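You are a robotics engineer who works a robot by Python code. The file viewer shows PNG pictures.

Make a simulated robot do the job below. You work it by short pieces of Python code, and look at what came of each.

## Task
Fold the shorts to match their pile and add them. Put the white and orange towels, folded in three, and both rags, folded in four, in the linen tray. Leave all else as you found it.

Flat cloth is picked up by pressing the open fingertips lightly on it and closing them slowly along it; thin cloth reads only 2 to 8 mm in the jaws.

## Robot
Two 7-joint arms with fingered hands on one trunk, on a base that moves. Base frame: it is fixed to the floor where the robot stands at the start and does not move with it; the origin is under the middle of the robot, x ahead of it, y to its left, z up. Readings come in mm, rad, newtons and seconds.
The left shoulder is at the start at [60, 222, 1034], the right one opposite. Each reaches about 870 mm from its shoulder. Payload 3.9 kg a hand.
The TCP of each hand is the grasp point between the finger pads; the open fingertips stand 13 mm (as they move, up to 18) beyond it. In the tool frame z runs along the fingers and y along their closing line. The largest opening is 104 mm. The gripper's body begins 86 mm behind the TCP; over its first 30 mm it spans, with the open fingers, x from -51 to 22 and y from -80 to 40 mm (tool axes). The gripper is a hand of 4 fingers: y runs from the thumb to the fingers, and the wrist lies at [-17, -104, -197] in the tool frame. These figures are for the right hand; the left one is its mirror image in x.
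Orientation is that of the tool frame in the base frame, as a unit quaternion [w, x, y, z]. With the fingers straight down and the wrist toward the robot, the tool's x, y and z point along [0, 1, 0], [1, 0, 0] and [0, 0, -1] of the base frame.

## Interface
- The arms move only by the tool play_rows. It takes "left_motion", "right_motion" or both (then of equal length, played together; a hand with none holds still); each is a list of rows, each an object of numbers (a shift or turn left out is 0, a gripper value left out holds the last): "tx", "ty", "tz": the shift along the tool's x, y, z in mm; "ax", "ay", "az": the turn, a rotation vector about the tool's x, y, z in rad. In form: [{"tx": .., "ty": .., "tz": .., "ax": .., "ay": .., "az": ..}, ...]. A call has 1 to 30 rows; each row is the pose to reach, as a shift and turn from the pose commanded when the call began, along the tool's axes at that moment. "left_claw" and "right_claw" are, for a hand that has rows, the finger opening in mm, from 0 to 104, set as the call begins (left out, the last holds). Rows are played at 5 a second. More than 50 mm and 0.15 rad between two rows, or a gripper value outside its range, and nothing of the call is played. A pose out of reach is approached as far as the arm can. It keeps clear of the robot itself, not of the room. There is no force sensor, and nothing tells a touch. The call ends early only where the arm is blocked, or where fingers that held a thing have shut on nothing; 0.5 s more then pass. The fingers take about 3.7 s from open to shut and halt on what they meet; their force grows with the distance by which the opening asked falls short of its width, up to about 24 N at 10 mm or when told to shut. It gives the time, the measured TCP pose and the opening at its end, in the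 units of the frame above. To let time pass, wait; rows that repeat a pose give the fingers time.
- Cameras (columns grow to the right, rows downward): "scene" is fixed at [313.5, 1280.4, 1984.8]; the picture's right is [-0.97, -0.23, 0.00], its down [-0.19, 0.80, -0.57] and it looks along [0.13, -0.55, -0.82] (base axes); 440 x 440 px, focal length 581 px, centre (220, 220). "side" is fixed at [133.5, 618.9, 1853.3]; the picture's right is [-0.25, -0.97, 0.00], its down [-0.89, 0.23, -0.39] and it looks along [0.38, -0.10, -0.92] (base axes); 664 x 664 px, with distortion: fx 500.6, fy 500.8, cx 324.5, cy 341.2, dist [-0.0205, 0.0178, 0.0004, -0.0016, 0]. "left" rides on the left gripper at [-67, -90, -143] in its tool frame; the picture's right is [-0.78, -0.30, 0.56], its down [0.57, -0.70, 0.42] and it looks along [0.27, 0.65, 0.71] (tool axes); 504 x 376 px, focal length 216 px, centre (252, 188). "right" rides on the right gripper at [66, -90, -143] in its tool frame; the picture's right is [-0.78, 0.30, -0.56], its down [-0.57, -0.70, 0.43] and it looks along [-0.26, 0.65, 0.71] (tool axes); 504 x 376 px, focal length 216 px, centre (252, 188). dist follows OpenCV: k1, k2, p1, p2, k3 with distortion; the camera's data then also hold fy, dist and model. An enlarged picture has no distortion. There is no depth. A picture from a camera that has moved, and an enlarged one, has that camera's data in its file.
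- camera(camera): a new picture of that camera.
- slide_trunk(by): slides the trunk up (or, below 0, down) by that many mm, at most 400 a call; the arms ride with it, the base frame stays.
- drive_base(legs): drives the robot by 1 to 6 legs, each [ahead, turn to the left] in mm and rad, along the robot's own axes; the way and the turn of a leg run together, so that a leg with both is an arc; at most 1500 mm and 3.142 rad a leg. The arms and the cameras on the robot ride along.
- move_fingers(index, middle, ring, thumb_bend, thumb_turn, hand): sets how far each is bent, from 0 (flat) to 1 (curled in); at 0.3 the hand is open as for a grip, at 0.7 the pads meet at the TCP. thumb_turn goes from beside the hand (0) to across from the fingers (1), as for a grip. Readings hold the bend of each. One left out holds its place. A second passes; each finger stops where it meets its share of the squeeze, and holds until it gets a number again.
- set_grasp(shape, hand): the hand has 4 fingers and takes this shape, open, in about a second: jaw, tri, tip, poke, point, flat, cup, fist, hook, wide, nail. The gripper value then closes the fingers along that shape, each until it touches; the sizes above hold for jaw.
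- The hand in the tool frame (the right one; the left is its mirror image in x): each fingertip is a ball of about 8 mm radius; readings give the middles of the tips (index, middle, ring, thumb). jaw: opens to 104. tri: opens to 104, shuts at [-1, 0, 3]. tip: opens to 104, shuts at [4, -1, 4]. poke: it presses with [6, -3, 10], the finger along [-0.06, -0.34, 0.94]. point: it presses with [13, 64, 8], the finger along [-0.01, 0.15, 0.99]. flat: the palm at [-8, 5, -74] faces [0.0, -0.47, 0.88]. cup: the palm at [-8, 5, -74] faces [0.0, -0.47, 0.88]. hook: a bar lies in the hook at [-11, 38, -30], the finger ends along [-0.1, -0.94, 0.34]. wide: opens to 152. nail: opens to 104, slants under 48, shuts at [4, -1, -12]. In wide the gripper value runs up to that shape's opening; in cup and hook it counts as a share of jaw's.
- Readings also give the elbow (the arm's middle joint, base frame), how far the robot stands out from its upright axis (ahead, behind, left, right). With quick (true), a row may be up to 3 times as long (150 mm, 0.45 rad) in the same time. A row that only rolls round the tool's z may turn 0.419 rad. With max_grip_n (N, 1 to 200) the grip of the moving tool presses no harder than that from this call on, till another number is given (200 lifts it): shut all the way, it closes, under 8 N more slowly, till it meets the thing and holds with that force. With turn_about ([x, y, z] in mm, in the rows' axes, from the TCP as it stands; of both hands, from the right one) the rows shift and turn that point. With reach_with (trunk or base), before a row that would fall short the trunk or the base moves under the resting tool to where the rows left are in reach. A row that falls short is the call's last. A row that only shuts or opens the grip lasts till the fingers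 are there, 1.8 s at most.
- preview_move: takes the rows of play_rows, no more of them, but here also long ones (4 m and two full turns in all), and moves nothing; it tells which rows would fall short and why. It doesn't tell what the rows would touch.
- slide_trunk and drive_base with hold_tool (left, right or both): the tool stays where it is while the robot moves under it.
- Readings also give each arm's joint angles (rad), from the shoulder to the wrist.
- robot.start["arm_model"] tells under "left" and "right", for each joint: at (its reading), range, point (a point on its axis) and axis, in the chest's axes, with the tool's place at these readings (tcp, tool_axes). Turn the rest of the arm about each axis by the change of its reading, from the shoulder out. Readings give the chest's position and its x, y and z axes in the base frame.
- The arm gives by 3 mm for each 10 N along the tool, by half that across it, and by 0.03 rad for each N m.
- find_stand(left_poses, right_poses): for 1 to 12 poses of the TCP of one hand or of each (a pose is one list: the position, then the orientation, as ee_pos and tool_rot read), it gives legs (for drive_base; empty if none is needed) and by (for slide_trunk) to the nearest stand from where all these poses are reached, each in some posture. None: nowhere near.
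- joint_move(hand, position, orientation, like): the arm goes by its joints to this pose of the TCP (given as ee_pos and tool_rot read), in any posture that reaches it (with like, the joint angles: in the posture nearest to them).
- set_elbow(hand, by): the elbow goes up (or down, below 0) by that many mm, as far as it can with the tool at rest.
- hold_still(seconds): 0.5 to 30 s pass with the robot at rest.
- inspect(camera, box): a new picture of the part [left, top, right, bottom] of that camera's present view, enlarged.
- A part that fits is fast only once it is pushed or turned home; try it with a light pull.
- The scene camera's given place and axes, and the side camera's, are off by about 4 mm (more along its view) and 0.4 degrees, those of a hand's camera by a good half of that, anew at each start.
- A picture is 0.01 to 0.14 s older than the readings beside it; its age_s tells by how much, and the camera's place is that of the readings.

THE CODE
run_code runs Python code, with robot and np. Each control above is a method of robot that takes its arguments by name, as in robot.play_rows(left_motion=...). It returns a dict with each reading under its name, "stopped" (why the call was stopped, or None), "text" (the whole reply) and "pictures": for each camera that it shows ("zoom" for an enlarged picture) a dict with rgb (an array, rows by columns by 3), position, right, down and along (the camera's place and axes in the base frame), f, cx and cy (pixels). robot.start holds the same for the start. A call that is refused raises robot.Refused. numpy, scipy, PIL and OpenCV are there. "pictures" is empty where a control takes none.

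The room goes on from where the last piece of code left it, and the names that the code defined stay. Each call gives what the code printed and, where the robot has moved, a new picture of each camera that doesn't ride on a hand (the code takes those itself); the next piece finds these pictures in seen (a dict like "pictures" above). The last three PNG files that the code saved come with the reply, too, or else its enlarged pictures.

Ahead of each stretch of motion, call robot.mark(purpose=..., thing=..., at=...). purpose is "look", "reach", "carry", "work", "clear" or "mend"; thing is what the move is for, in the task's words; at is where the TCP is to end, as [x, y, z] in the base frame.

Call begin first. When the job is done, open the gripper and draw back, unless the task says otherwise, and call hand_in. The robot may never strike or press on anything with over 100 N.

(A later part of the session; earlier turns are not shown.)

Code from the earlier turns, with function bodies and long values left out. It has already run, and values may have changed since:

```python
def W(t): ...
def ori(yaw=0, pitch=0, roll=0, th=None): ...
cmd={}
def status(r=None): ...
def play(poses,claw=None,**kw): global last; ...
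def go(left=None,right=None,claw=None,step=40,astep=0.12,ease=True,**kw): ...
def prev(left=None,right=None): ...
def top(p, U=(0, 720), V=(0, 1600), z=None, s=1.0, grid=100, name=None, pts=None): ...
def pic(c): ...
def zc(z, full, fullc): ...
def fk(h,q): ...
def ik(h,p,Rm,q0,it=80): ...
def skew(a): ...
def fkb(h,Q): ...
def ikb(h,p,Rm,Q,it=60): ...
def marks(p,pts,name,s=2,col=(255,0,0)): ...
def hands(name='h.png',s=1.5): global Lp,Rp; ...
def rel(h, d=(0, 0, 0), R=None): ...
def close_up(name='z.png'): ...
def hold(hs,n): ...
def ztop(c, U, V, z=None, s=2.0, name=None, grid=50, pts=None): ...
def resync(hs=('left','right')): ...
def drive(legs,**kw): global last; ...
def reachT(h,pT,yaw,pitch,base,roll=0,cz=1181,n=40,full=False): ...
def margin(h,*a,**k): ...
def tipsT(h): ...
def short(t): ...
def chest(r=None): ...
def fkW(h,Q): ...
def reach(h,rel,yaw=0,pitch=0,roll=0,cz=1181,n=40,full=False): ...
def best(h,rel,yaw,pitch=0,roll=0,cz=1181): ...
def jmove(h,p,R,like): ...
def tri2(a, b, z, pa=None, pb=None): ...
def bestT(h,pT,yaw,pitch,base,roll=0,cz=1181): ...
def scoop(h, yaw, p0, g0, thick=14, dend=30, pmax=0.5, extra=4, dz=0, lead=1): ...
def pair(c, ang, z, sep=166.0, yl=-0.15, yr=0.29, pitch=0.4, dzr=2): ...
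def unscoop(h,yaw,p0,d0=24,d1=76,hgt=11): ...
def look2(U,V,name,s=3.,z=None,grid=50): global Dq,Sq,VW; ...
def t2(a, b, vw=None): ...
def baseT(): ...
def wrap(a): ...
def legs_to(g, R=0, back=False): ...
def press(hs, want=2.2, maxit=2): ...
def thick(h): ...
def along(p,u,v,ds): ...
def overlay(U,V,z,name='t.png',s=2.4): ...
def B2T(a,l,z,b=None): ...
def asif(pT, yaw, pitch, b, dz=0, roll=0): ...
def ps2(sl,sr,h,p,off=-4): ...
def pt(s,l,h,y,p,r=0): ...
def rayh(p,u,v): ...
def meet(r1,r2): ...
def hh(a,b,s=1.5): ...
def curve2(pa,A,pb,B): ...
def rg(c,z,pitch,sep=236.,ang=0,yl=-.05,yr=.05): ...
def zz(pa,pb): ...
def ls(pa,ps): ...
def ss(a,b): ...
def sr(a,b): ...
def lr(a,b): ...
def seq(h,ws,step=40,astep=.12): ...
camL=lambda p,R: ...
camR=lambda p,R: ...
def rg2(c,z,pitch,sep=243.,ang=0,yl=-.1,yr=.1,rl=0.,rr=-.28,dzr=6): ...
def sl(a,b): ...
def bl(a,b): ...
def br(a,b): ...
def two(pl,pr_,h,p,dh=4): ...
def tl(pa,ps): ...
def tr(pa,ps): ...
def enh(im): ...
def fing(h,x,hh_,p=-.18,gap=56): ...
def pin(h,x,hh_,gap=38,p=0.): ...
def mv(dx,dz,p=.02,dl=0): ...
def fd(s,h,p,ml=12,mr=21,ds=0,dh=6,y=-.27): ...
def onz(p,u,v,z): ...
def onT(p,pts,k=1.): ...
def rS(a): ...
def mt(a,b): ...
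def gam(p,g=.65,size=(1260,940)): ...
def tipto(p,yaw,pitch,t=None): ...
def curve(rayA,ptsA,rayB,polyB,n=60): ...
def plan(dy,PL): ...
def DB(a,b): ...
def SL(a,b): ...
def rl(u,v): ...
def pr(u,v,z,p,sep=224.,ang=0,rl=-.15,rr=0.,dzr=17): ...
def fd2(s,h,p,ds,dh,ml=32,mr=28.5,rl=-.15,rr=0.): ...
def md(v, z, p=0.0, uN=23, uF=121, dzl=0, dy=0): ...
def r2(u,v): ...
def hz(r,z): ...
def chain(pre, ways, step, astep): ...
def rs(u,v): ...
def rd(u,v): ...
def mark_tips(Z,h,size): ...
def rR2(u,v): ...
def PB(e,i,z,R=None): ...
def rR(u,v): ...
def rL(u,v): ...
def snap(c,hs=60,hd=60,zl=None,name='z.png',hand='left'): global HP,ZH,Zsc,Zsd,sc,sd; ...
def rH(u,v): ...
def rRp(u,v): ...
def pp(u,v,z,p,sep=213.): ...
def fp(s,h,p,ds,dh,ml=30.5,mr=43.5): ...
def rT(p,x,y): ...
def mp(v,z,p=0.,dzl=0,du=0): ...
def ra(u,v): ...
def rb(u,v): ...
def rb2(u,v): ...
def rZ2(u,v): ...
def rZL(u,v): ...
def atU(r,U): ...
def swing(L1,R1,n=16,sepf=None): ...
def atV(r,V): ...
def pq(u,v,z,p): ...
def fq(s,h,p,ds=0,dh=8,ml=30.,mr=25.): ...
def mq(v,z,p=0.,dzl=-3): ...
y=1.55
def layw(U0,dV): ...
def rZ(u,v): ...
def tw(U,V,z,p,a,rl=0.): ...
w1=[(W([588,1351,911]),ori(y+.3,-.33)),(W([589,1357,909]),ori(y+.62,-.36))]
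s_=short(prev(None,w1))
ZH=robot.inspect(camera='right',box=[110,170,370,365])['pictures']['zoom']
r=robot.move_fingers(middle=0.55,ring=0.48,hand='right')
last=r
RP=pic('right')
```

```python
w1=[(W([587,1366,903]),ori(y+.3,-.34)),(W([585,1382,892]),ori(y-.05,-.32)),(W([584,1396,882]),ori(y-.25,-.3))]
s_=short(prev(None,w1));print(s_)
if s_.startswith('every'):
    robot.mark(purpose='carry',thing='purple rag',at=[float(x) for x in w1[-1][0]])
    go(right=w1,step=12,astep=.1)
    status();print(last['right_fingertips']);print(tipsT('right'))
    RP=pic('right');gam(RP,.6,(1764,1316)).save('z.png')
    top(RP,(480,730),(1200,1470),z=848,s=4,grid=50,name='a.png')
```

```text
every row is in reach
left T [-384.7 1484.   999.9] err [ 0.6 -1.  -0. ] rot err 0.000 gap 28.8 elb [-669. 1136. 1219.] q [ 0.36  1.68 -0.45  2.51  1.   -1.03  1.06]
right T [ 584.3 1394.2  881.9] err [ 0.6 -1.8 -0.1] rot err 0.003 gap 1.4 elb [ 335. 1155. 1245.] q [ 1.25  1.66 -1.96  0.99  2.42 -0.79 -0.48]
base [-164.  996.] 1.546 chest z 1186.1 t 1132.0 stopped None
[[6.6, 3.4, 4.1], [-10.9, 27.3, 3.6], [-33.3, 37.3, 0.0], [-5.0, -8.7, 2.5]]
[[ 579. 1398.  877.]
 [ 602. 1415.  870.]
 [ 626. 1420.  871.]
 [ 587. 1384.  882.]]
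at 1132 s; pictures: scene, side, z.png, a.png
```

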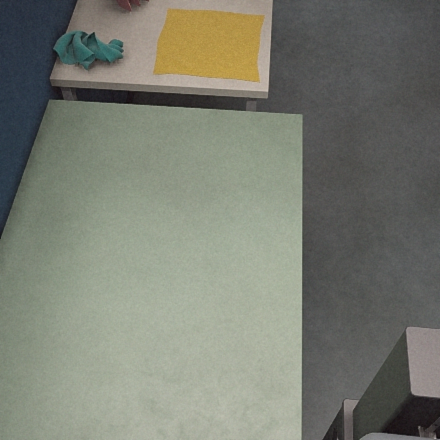

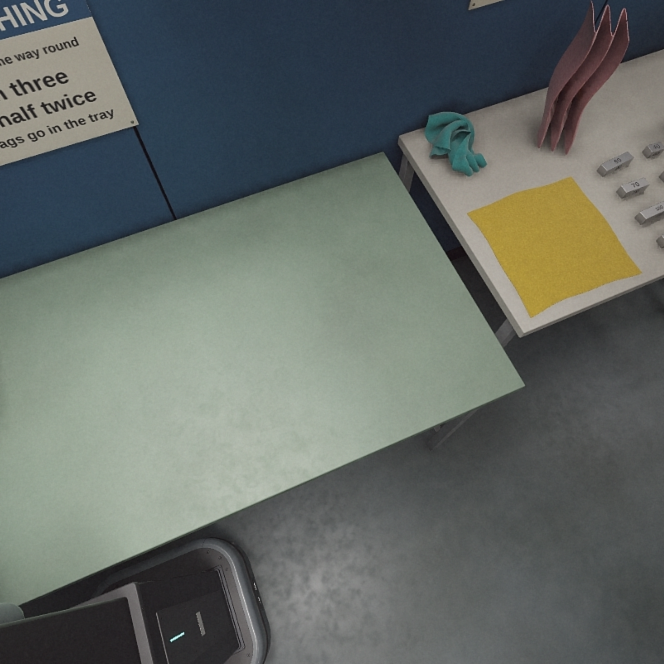

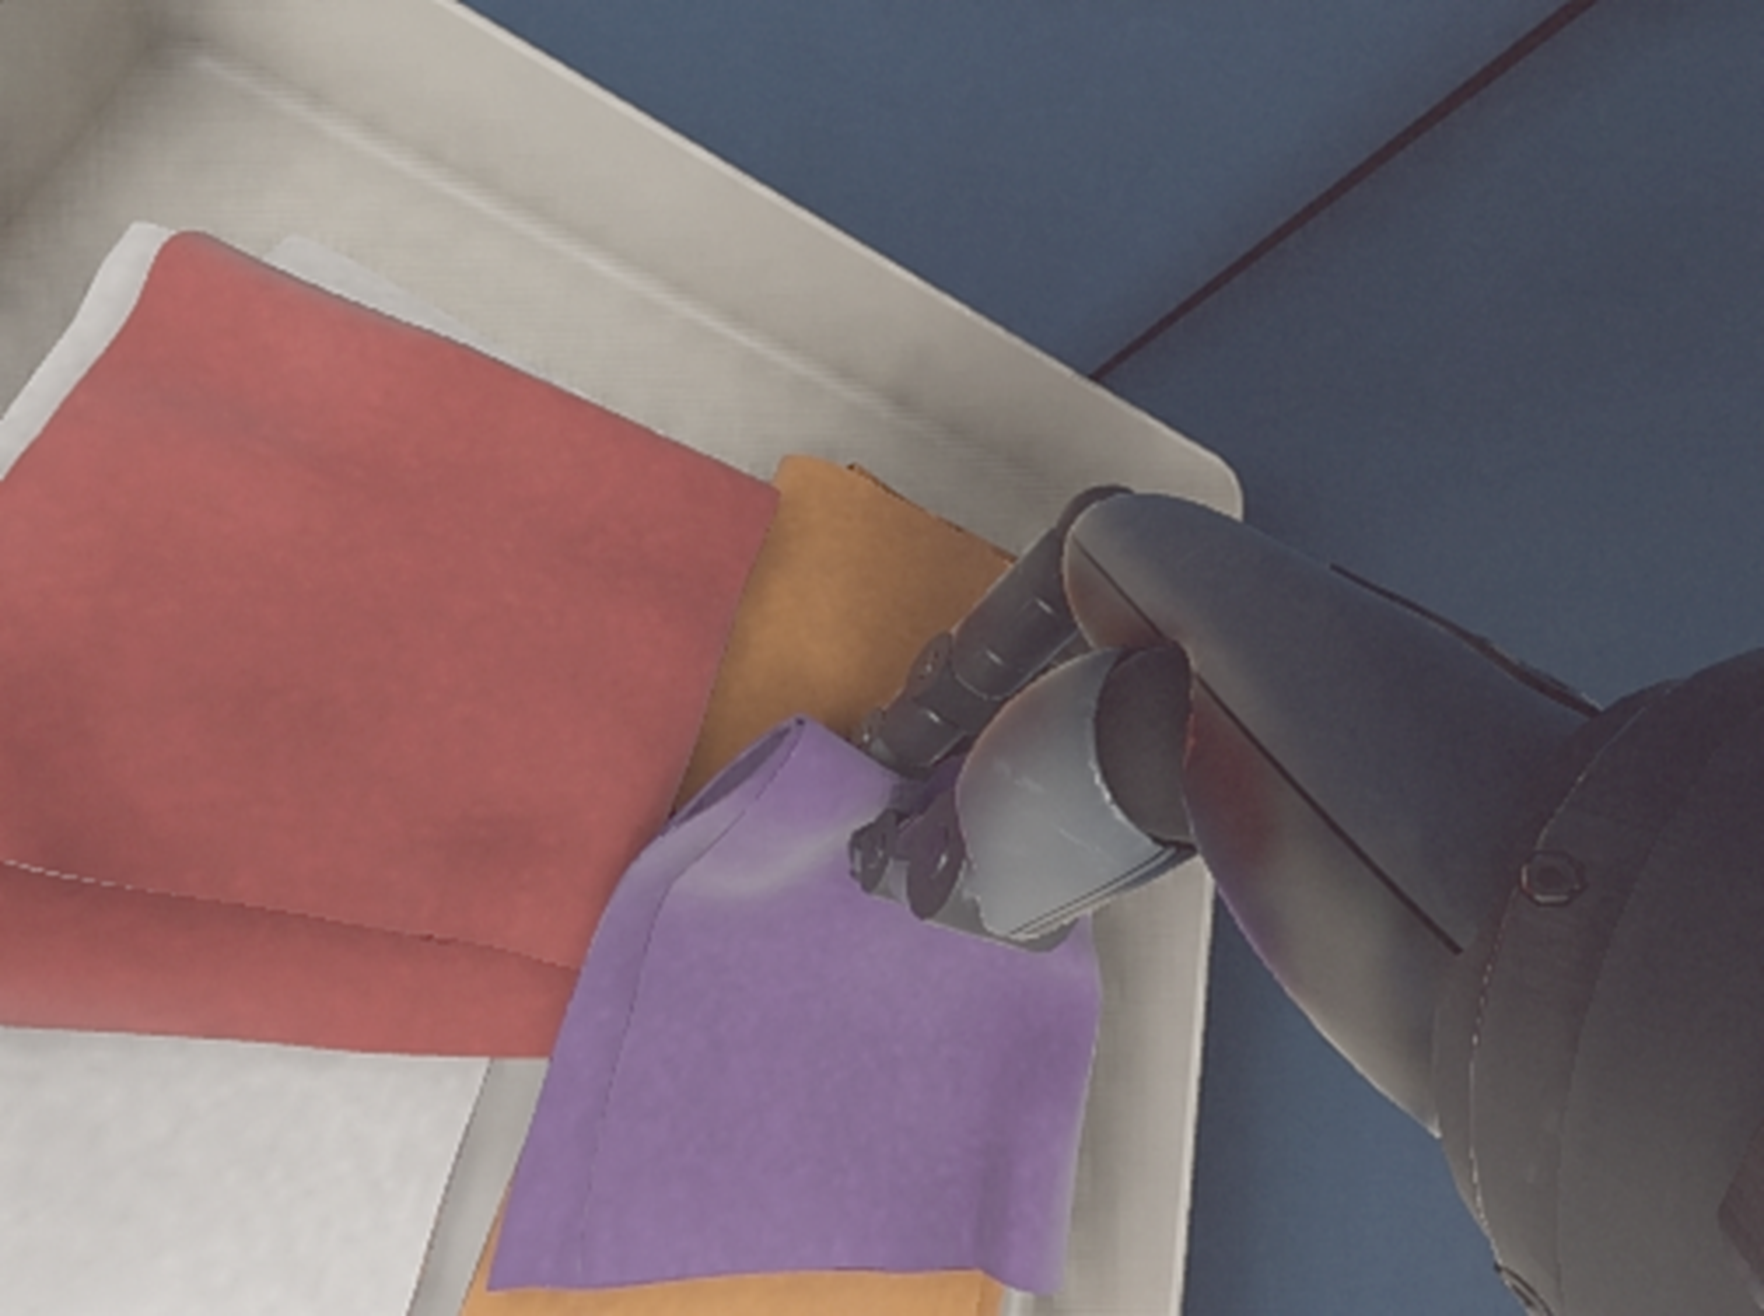

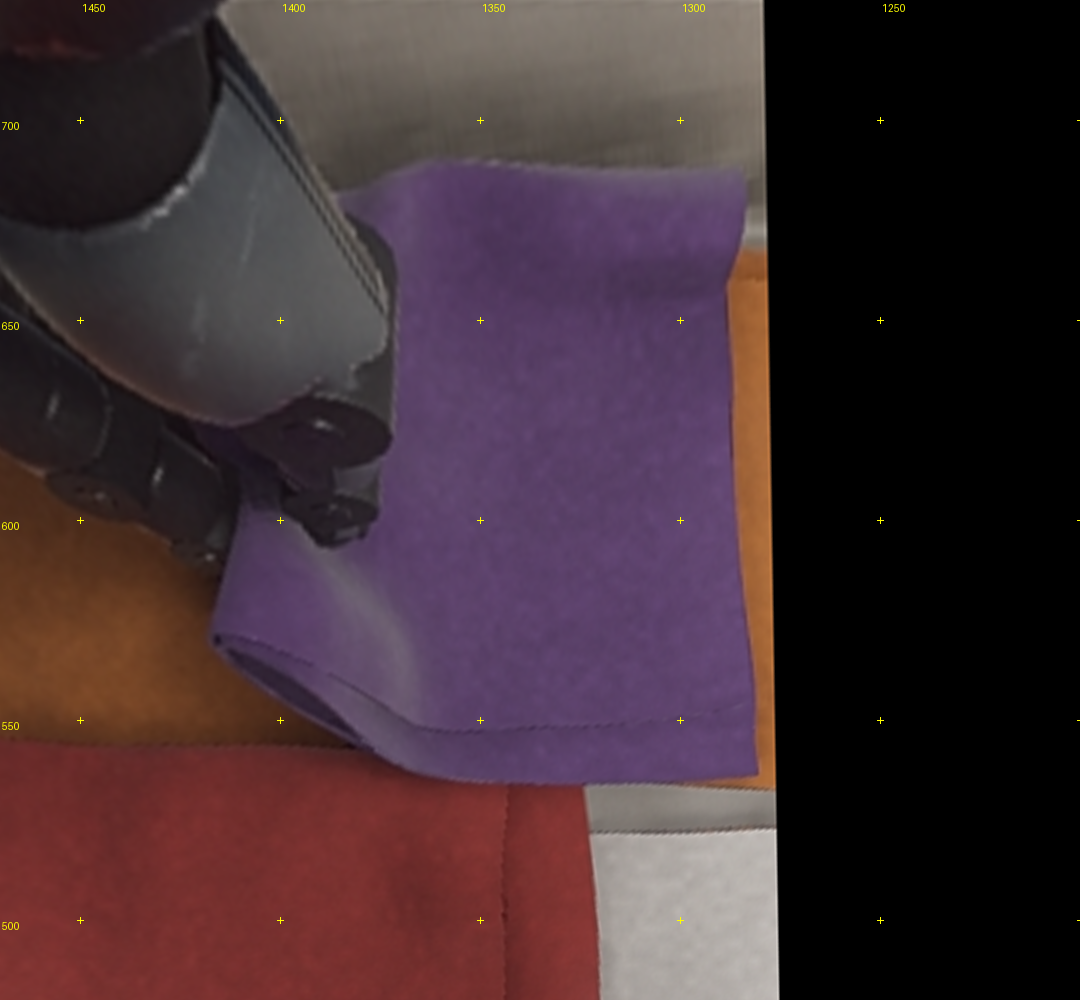

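```python
Rq=ori(y-.25,-.3)
pre={'right':[(W([584,V,z]),Rq) for V,z in [(1398,882.5),(1403,883),(1409,883),(1416,883),(1423,884),(1428,887)]]}
ways={'right':[(W([583,1430,905]),ori(y-.24,-.27)),(W([578,1410,950]),ori(y-.18,-.22)),(W([570,1350,1005]),ori(y-.05,-.17))]}
S=chain(pre,ways,24,.1)
s_=short(prev(None,S['right']));print(s_)
if s_.startswith('every'):
    robot.mark(purpose='clear',thing='purple rag',at=[float(x) for x in S['right'][-1][0]])
    play(S,claw=dict(right=42))
    status()
    RP=pic('right');gam(RP,.6,(1764,1316)).save('z.png')
    top(RP,(350,730),(1180,1560),z=848,s=3,grid=50,name='a.png')
```

```text
every row is in reach
left T [-384.7 1483.2 1000.3] err [ 0.7 -1.7  0.4] rot err 0.002 gap 28.8 elb [-669. 1136. 1219.] q [ 0.36  1.68 -0.45  2.51  1.   -1.03  1.06]
right T [ 570.4 1346.8 1005.2] err [ 0.9 -3.1  0.2] rot err 0.002 gap 42.1 elb [ 332. 1039. 1283.] q [ 1.54  2.1  -1.87  1.35  2.18 -0.98 -0.59]
base [-164.  996.] 1.544 chest z 1186.0 t 1135.2 stopped None
at 1135 s; pictures: scene, side, z.png, a.png
```

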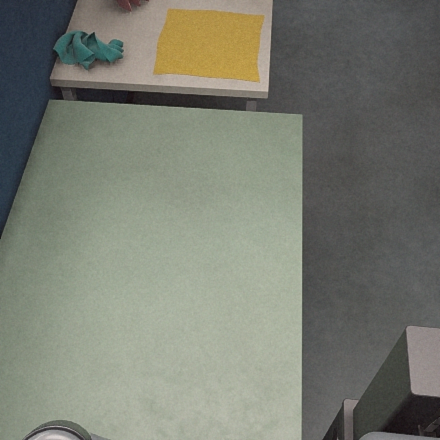

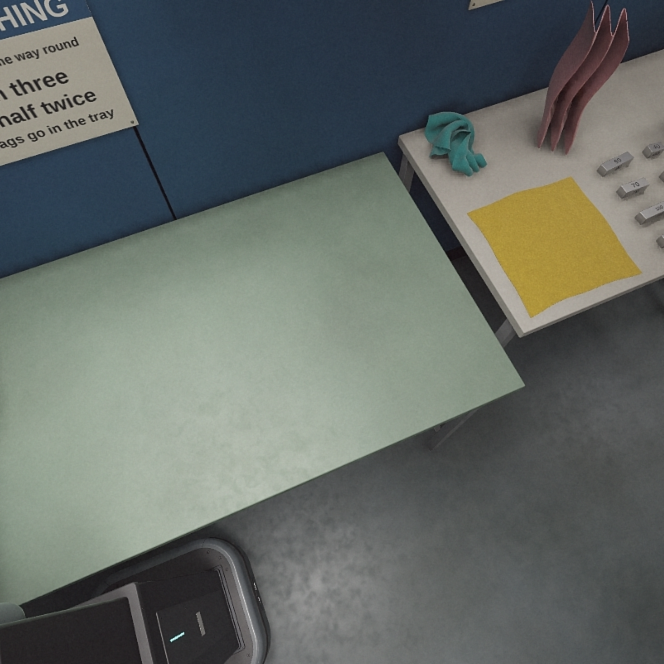

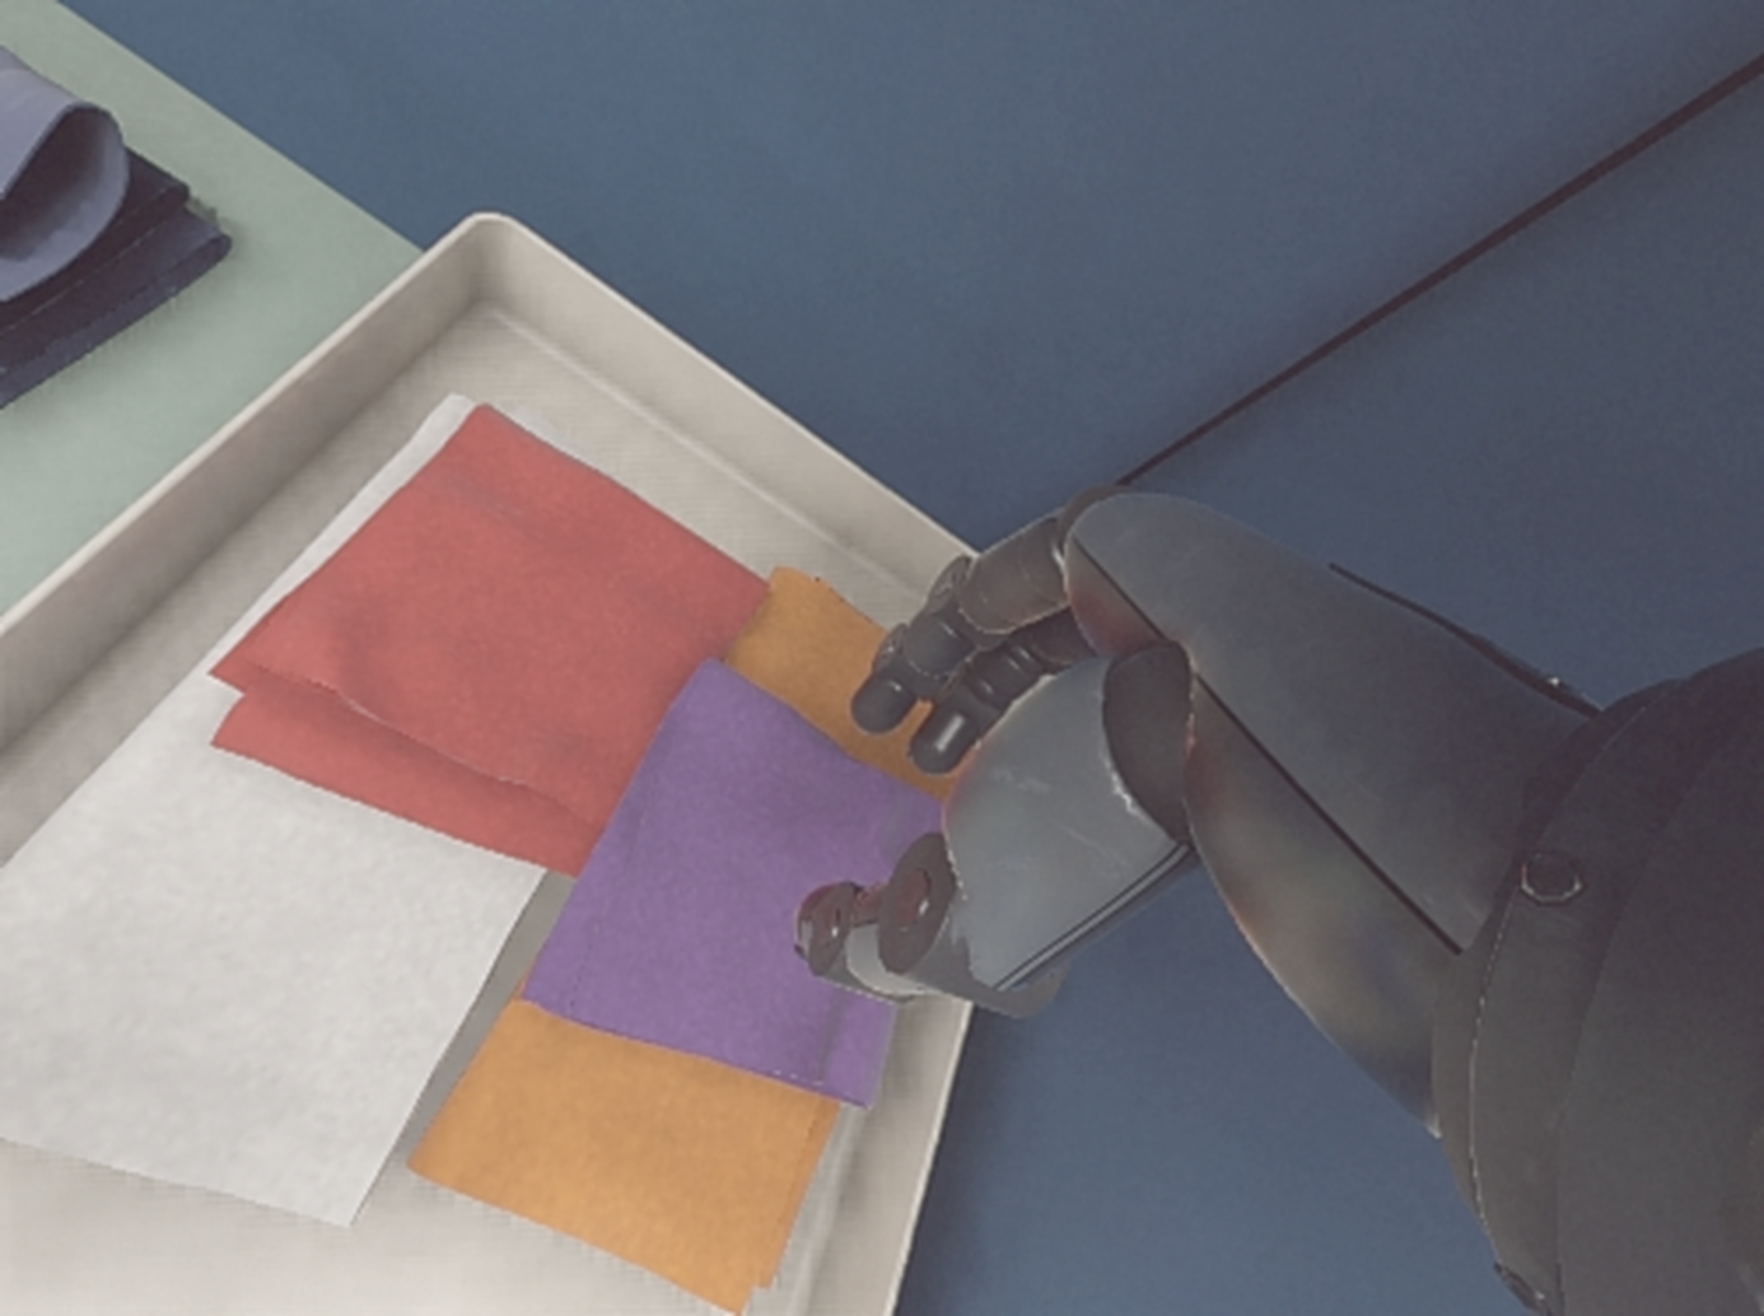

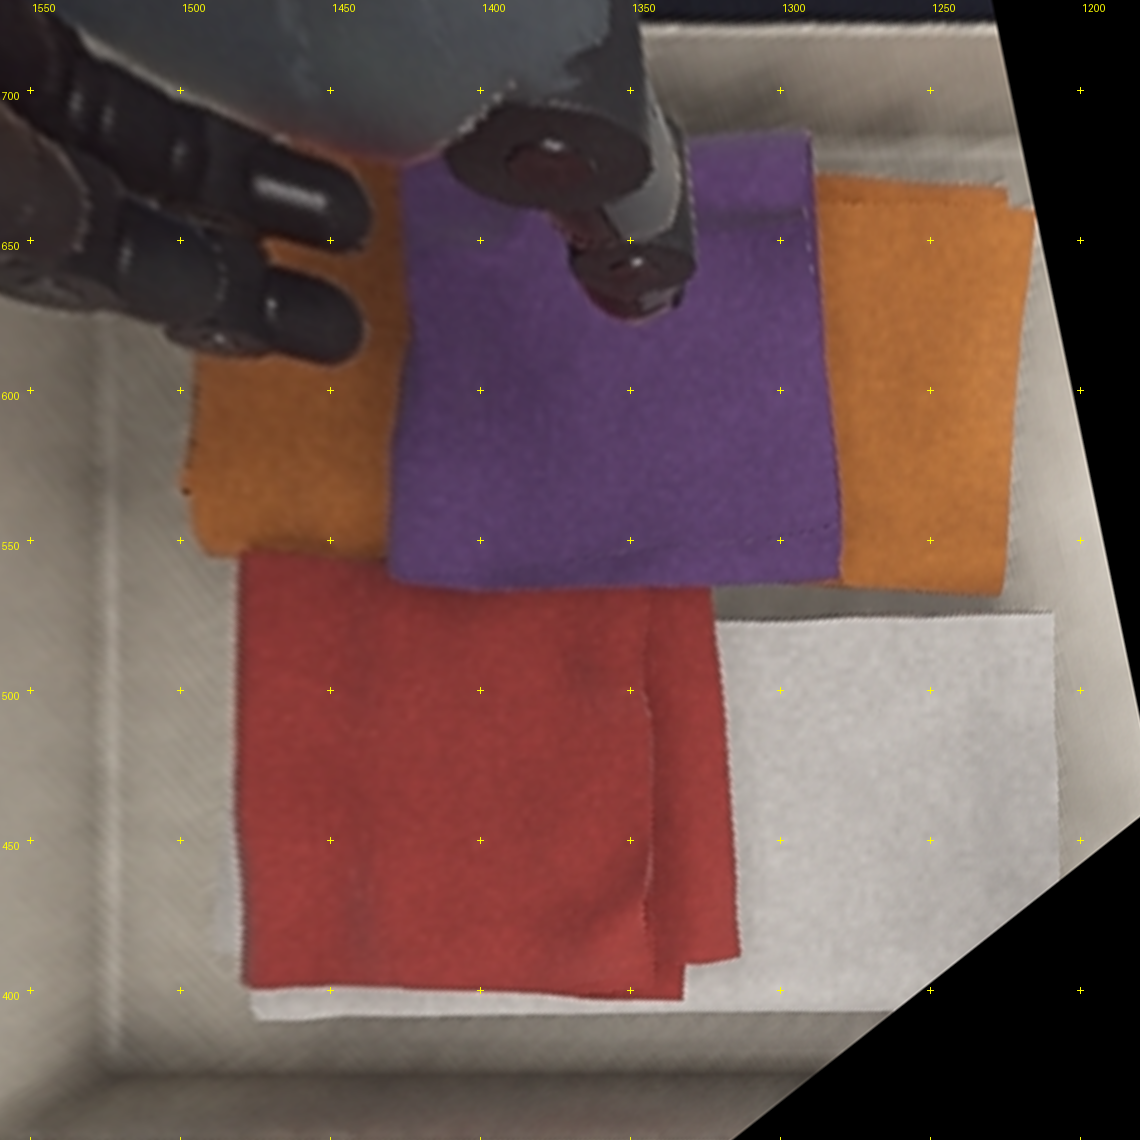

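```python
Z1=robot.inspect(camera='right',box=[40,160,190,272])['pictures']['zoom'];gam(Z1,.6,(1512,1128)).save('z.png')
Z2=robot.inspect(camera='right',box=[110,175,320,332])['pictures']['zoom'];gam(Z2,.6,(1512,1128)).save('z2.png')
Z3=robot.inspect(camera='right',box=[45,170,115,222])['pictures']['zoom'];gam(Z3,.6,(1512,1128)).save('z3.png')
```

```text
at 1135 s; pictures: z.png, z2.png, z3.png
```

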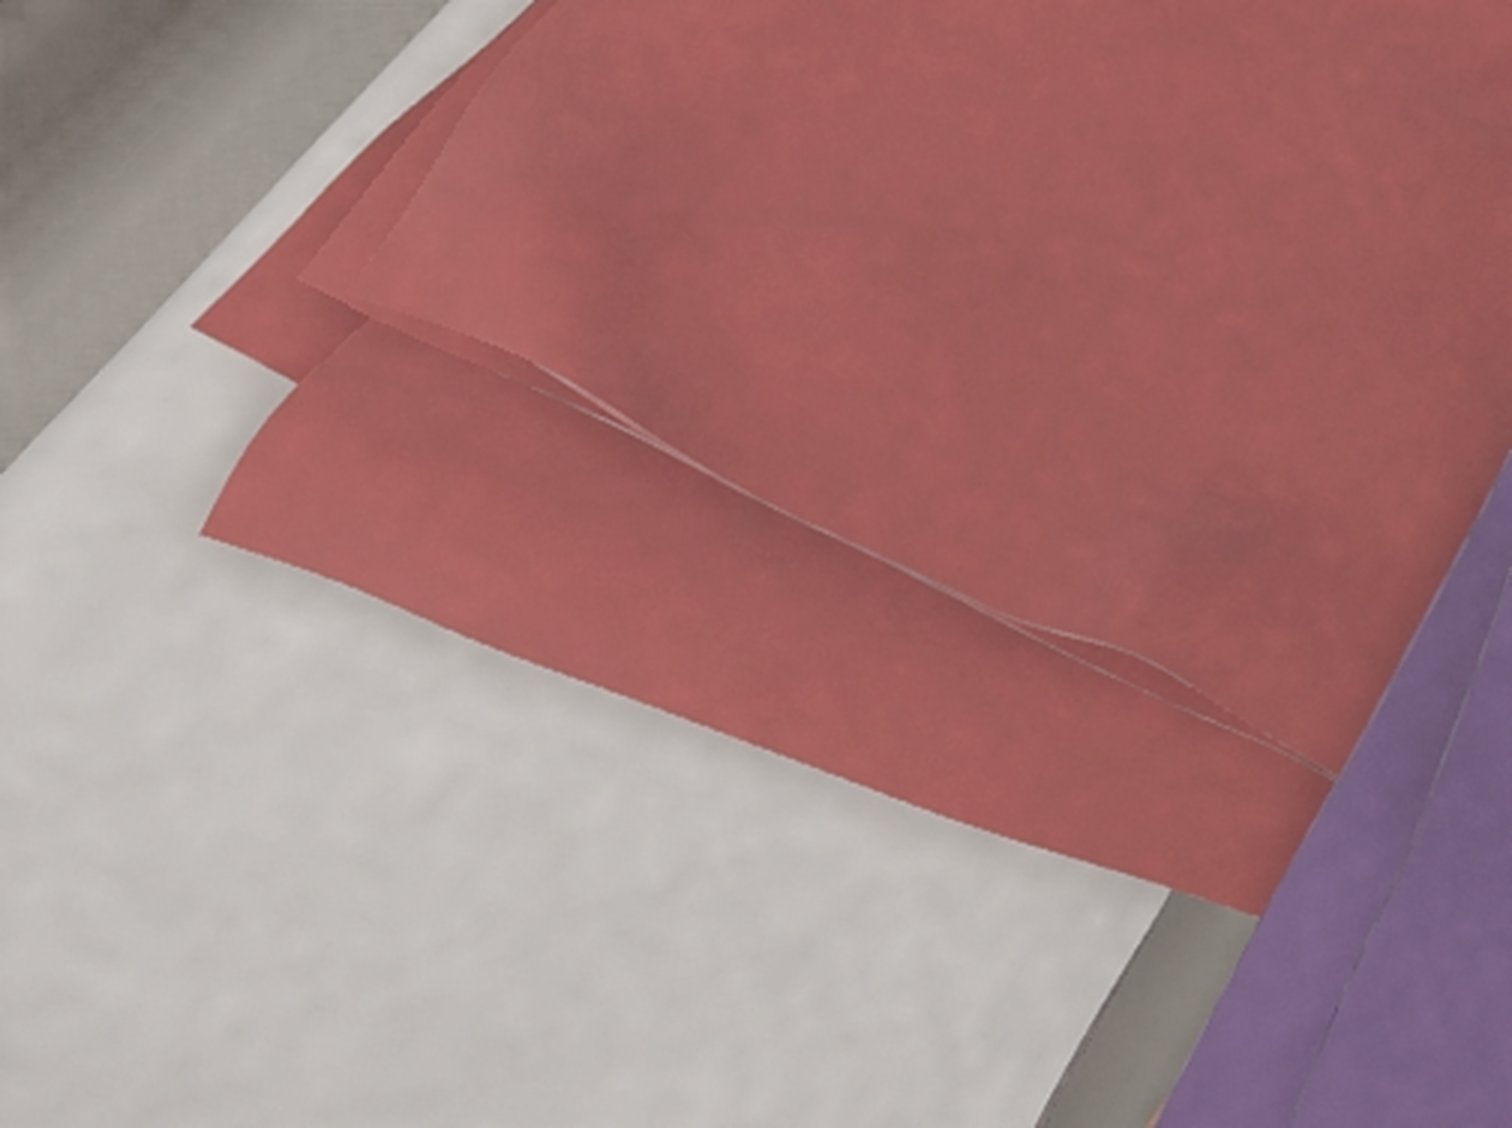

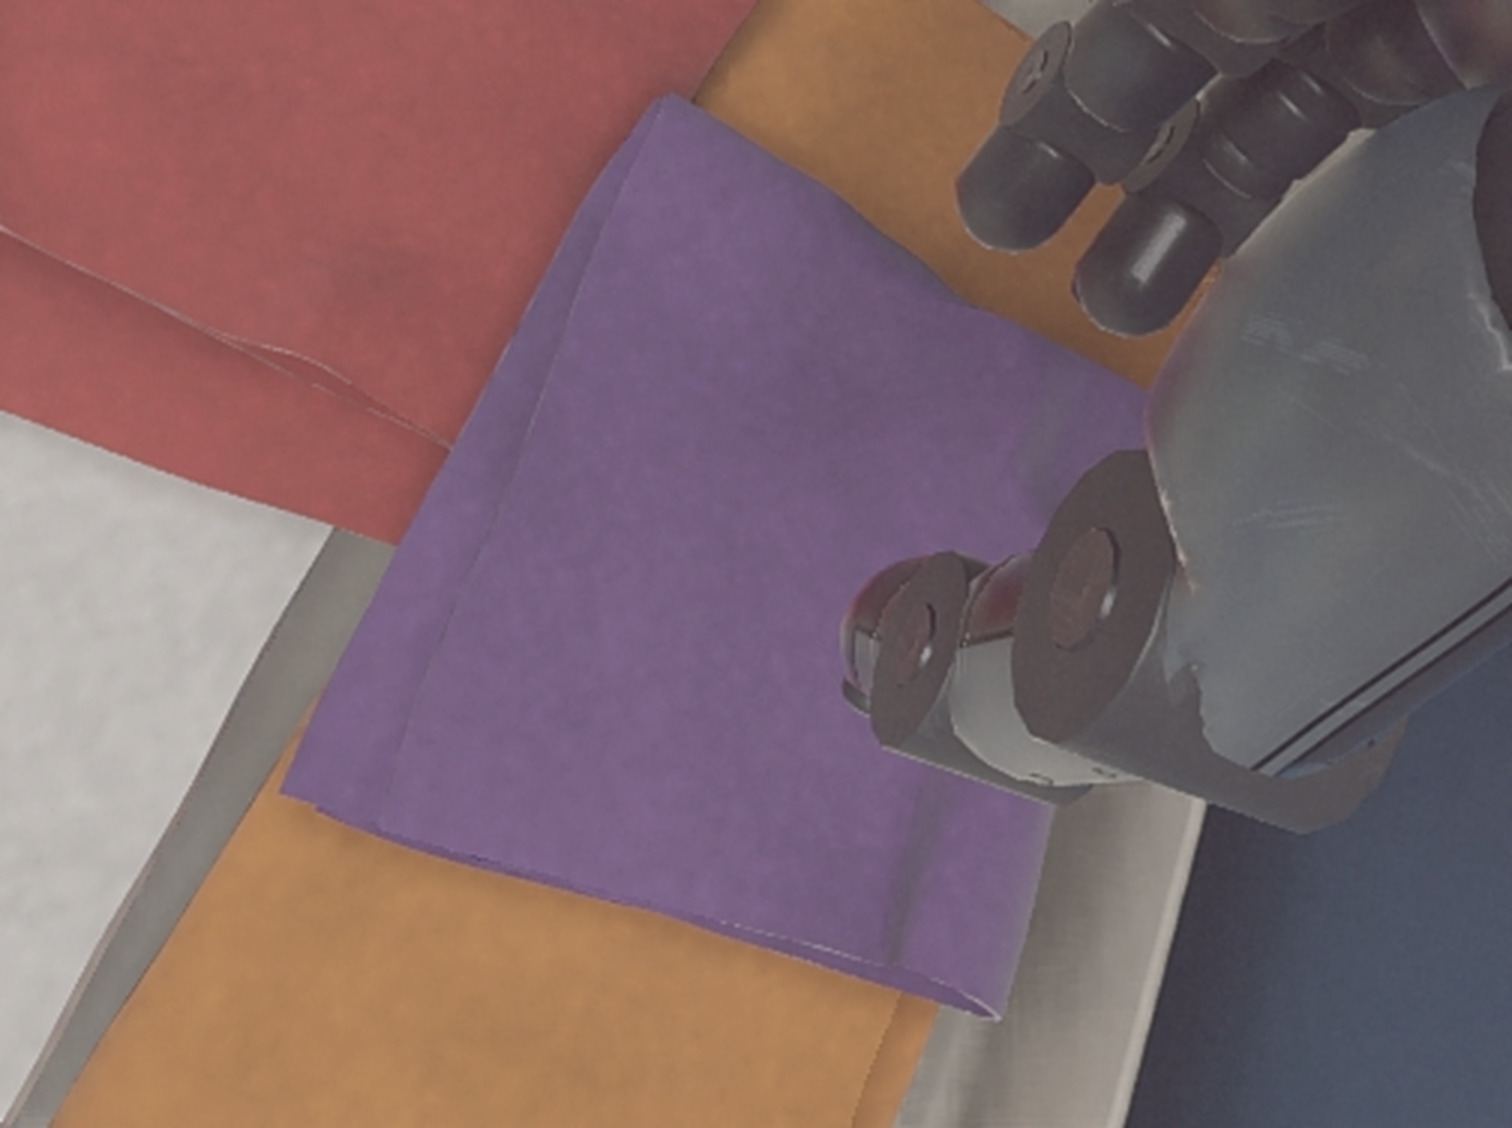

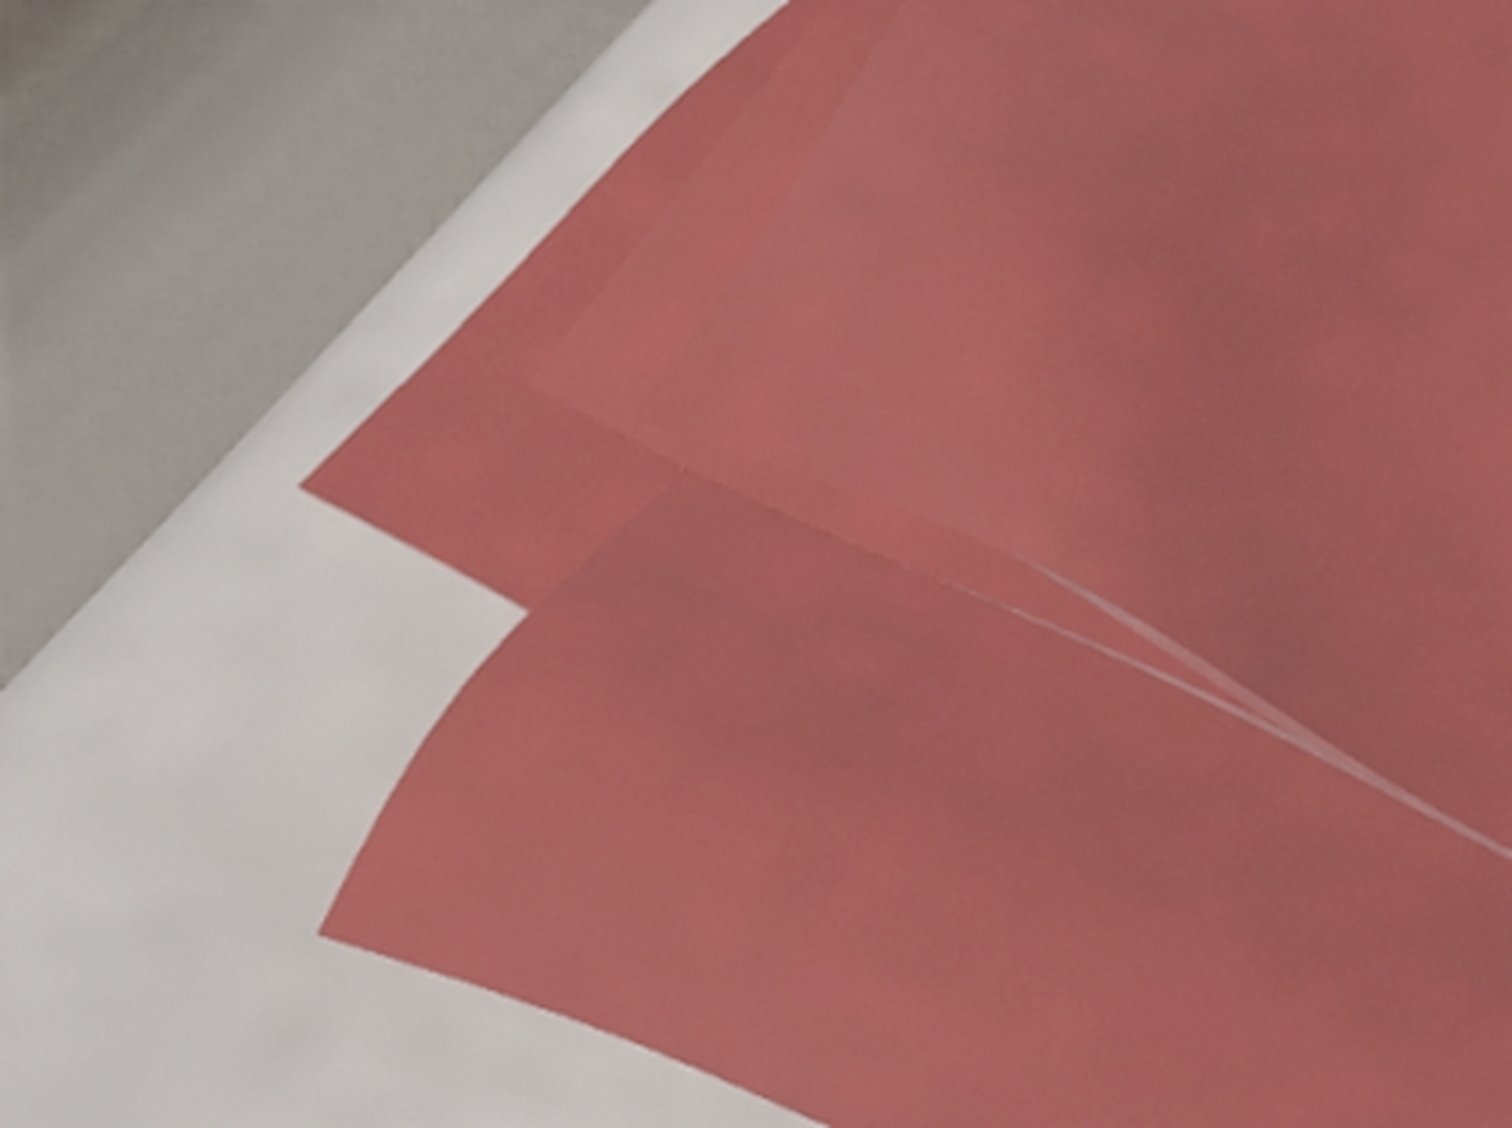

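```python
r1=lambda u,v: rayh(Z1,u/3,v/3)
r2=lambda u,v: rayh(Z2,u/3,v/3)
red={'bottom':hz(r1(192,326),841),'2nd':hz(r1(201,534),843),'3rd':hz(r1(298,279),848),'top':hz(r1(355,293),850)}
print(red)
print('tube side',hz(r1(1258,916),842),hz(r1(1333,776),848))
print('purple',hz(r2(280,794),843),hz(r2(317,808),841),hz(r2(378,828),846),hz(r2(1000,1020),850),hz(r2(672,94),856))
```

```text
{'bottom': array([ 398., 1335.,  841.]), '2nd': array([ 414., 1315.,  843.]), '3rd': array([ 405., 1343.,  848.]), 'top': array([ 411., 1344.,  850.])}
tube side [ 538. 1326.  842.] [ 537. 1345.  848.]
purple [ 542. 1282.  843.] [ 549. 1282.  841.] [ 559. 1283.  846.] [ 688. 1293.  850.] [ 541. 1428.  856.]
at 1135 s; pictures: none, as the robot has not moved
```

```python
Rw=[(W([490,1340,1075]),ori(y+.25,-.12)),(W([370,1345,1120]),ori(y+.75,-.12))]
Lw=[cmd['left'],cmd['left']]
s_=short(prev(Lw,Rw));print(s_)
if s_.startswith('every'):
    robot.mark(purpose='clear',thing='purple rag',at=[float(x) for x in Rw[-1][0]])
    go(left=Lw,right=Rw,claw=dict(left=90,right=90),step=26,astep=.1)
    status()
    RP=pic('right');gam(RP,.6,(1764,1316)).save('z.png')
    top(RP,(-50,730),(1050,1560),z=865,s=1.8,grid=50,name='a.png')
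```

```text
every row is in reach
left T [-384.7 1483.8  999.9] err [ 0.6 -1.2 -0. ] rot err 0.002 gap 89.9 elb [-669. 1136. 1218.] q [ 0.36  1.68 -0.45  2.51  1.   -1.03  1.06]
right T [ 370.2 1342.7 1119.8] err [ 0.5 -2.3 -0.2] rot err 0.004 gap 90.4 elb [ 312.  969. 1276.] q [ 1.69  2.36 -1.53  1.92  2.26 -1.41 -0.84]
base [-164.  996.] 1.546 chest z 1185.7 t 1137.8 stopped None
at 1138 s; pictures: scene, side, z.png, a.png
```

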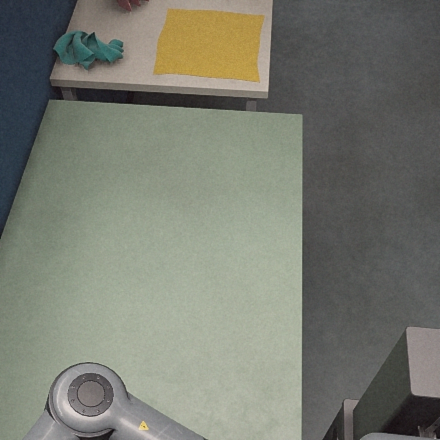

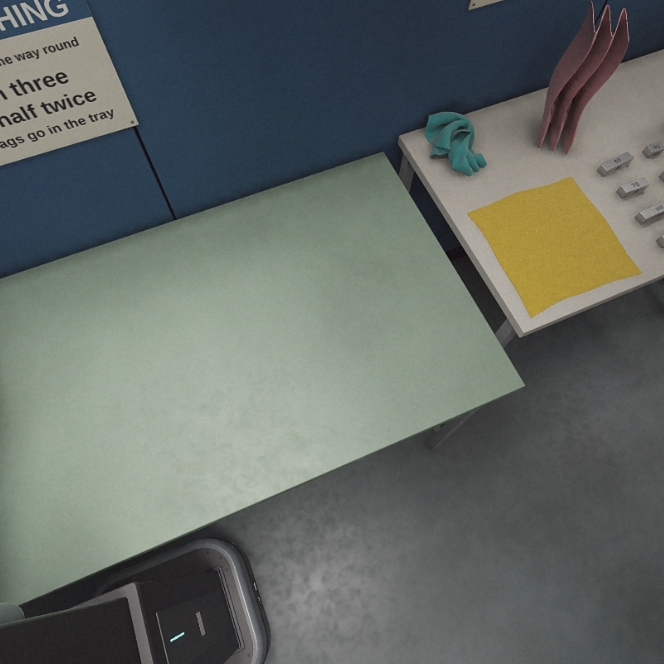

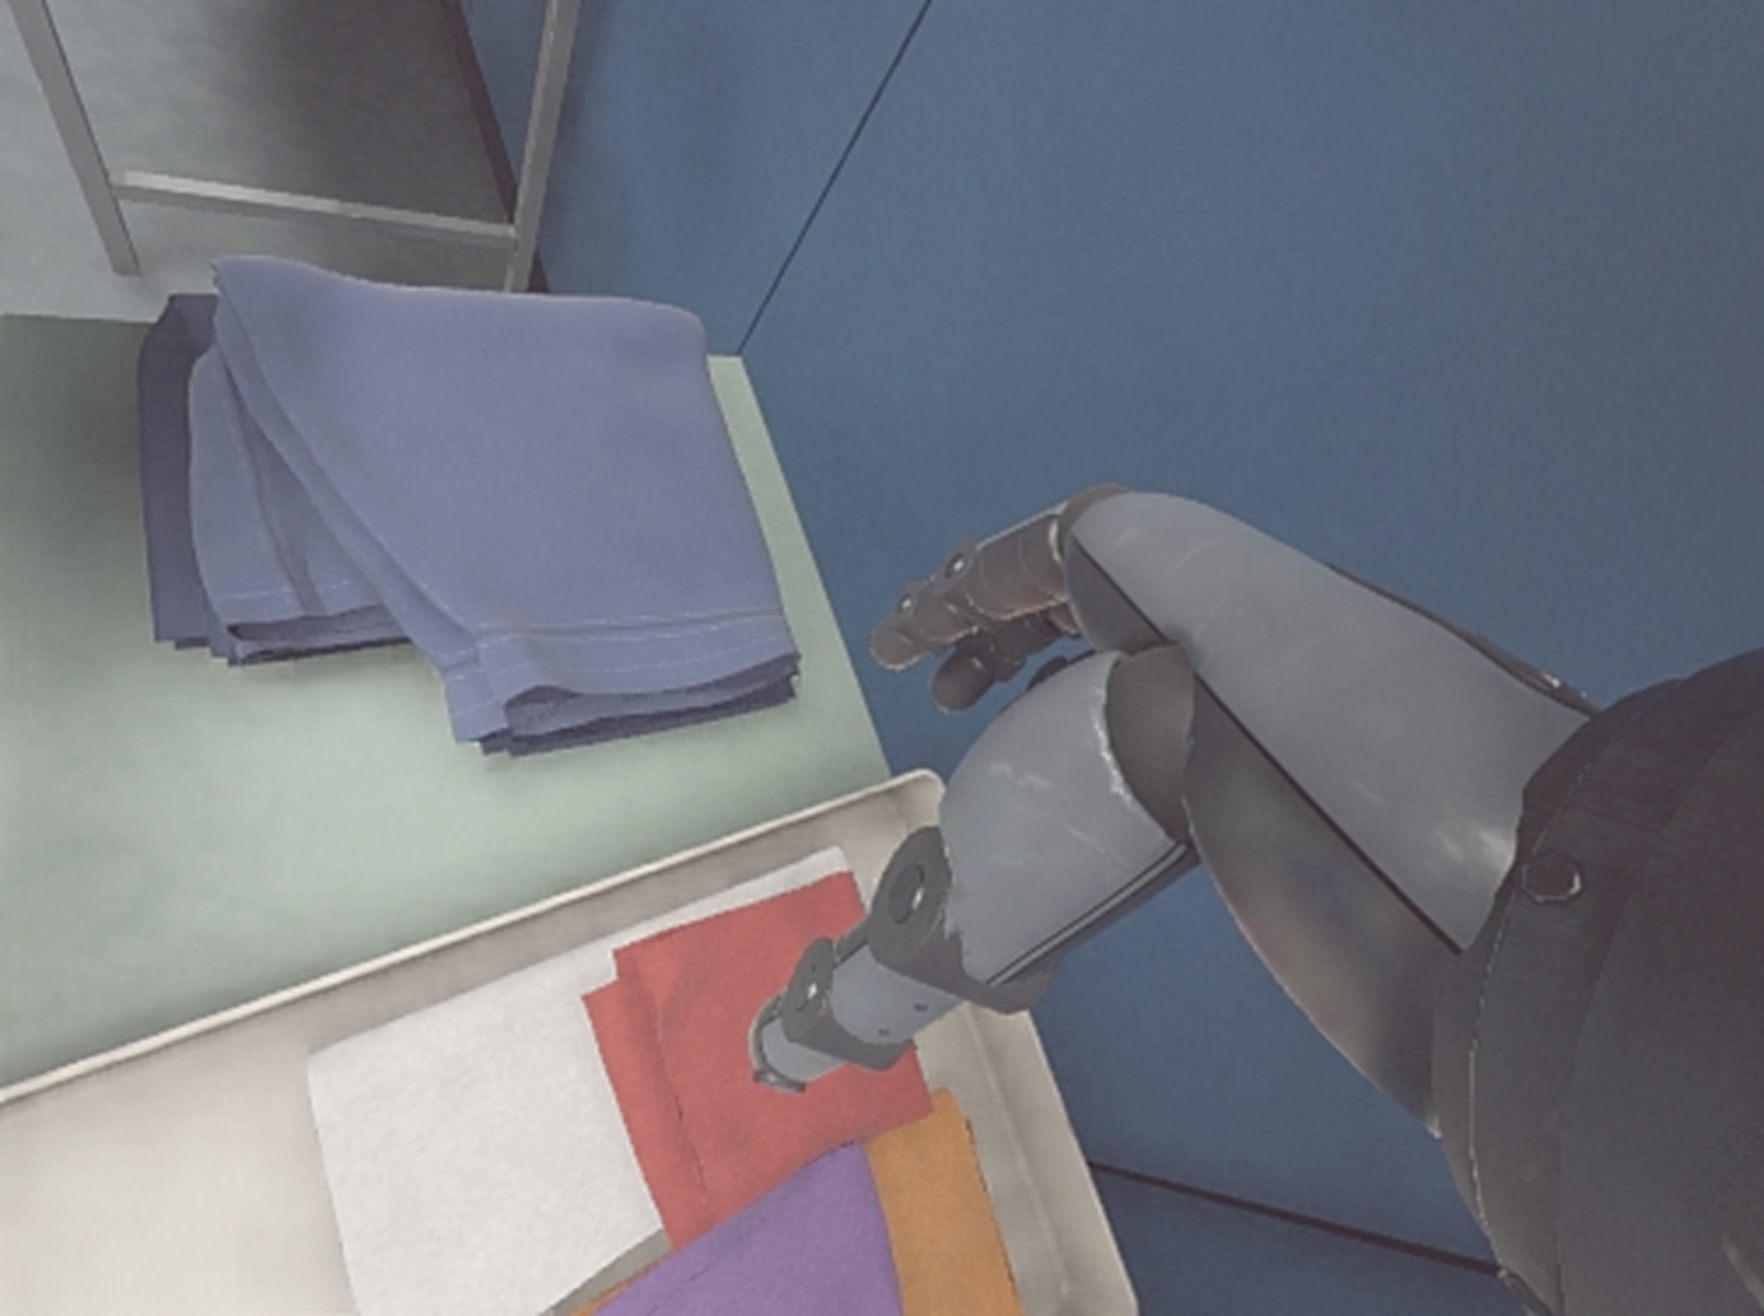

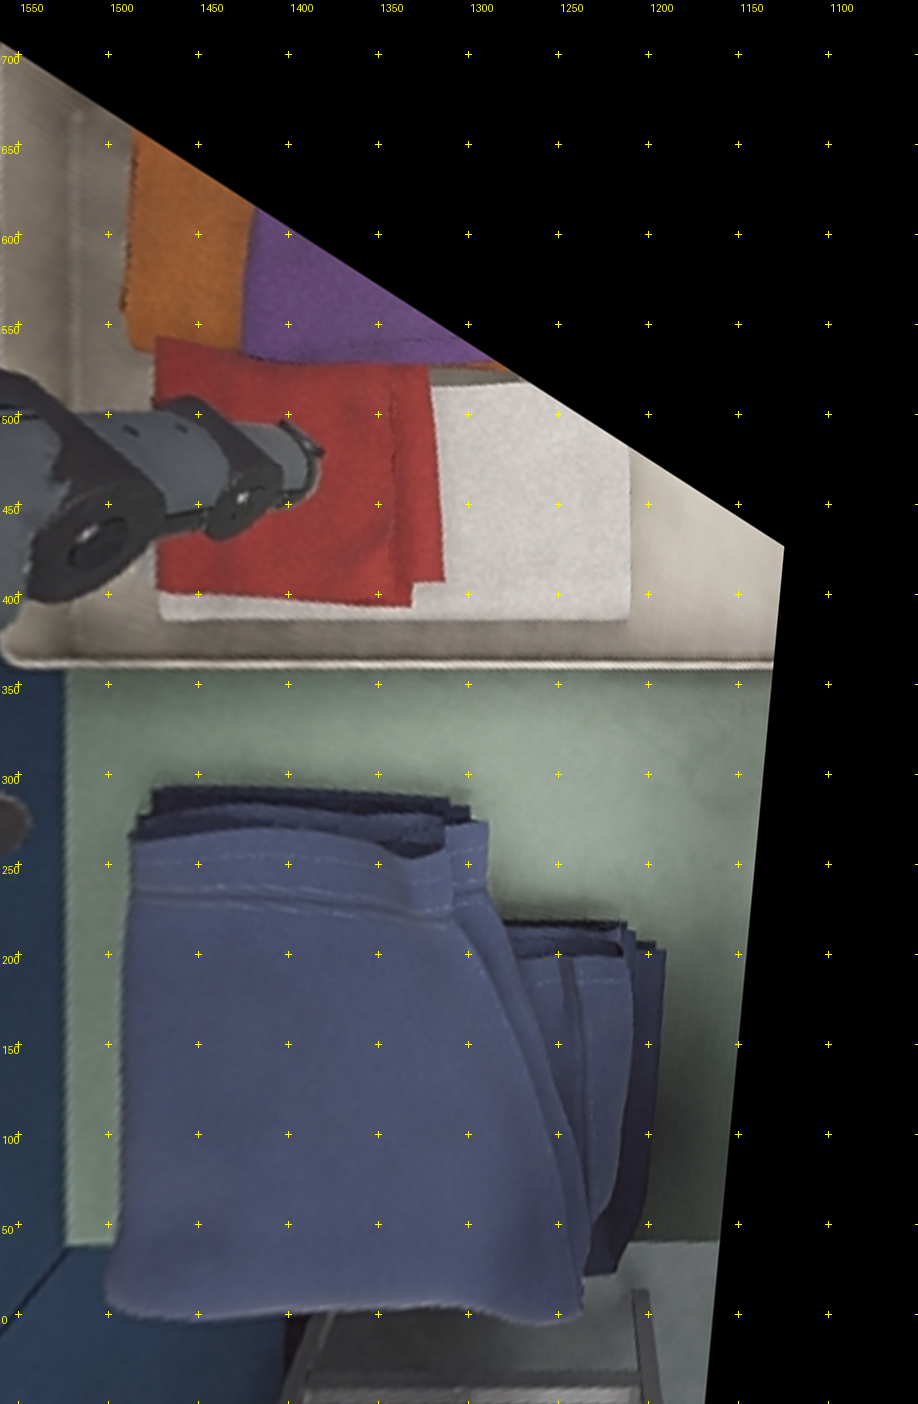

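Request:
hand_in()

```text
Handed in.
```

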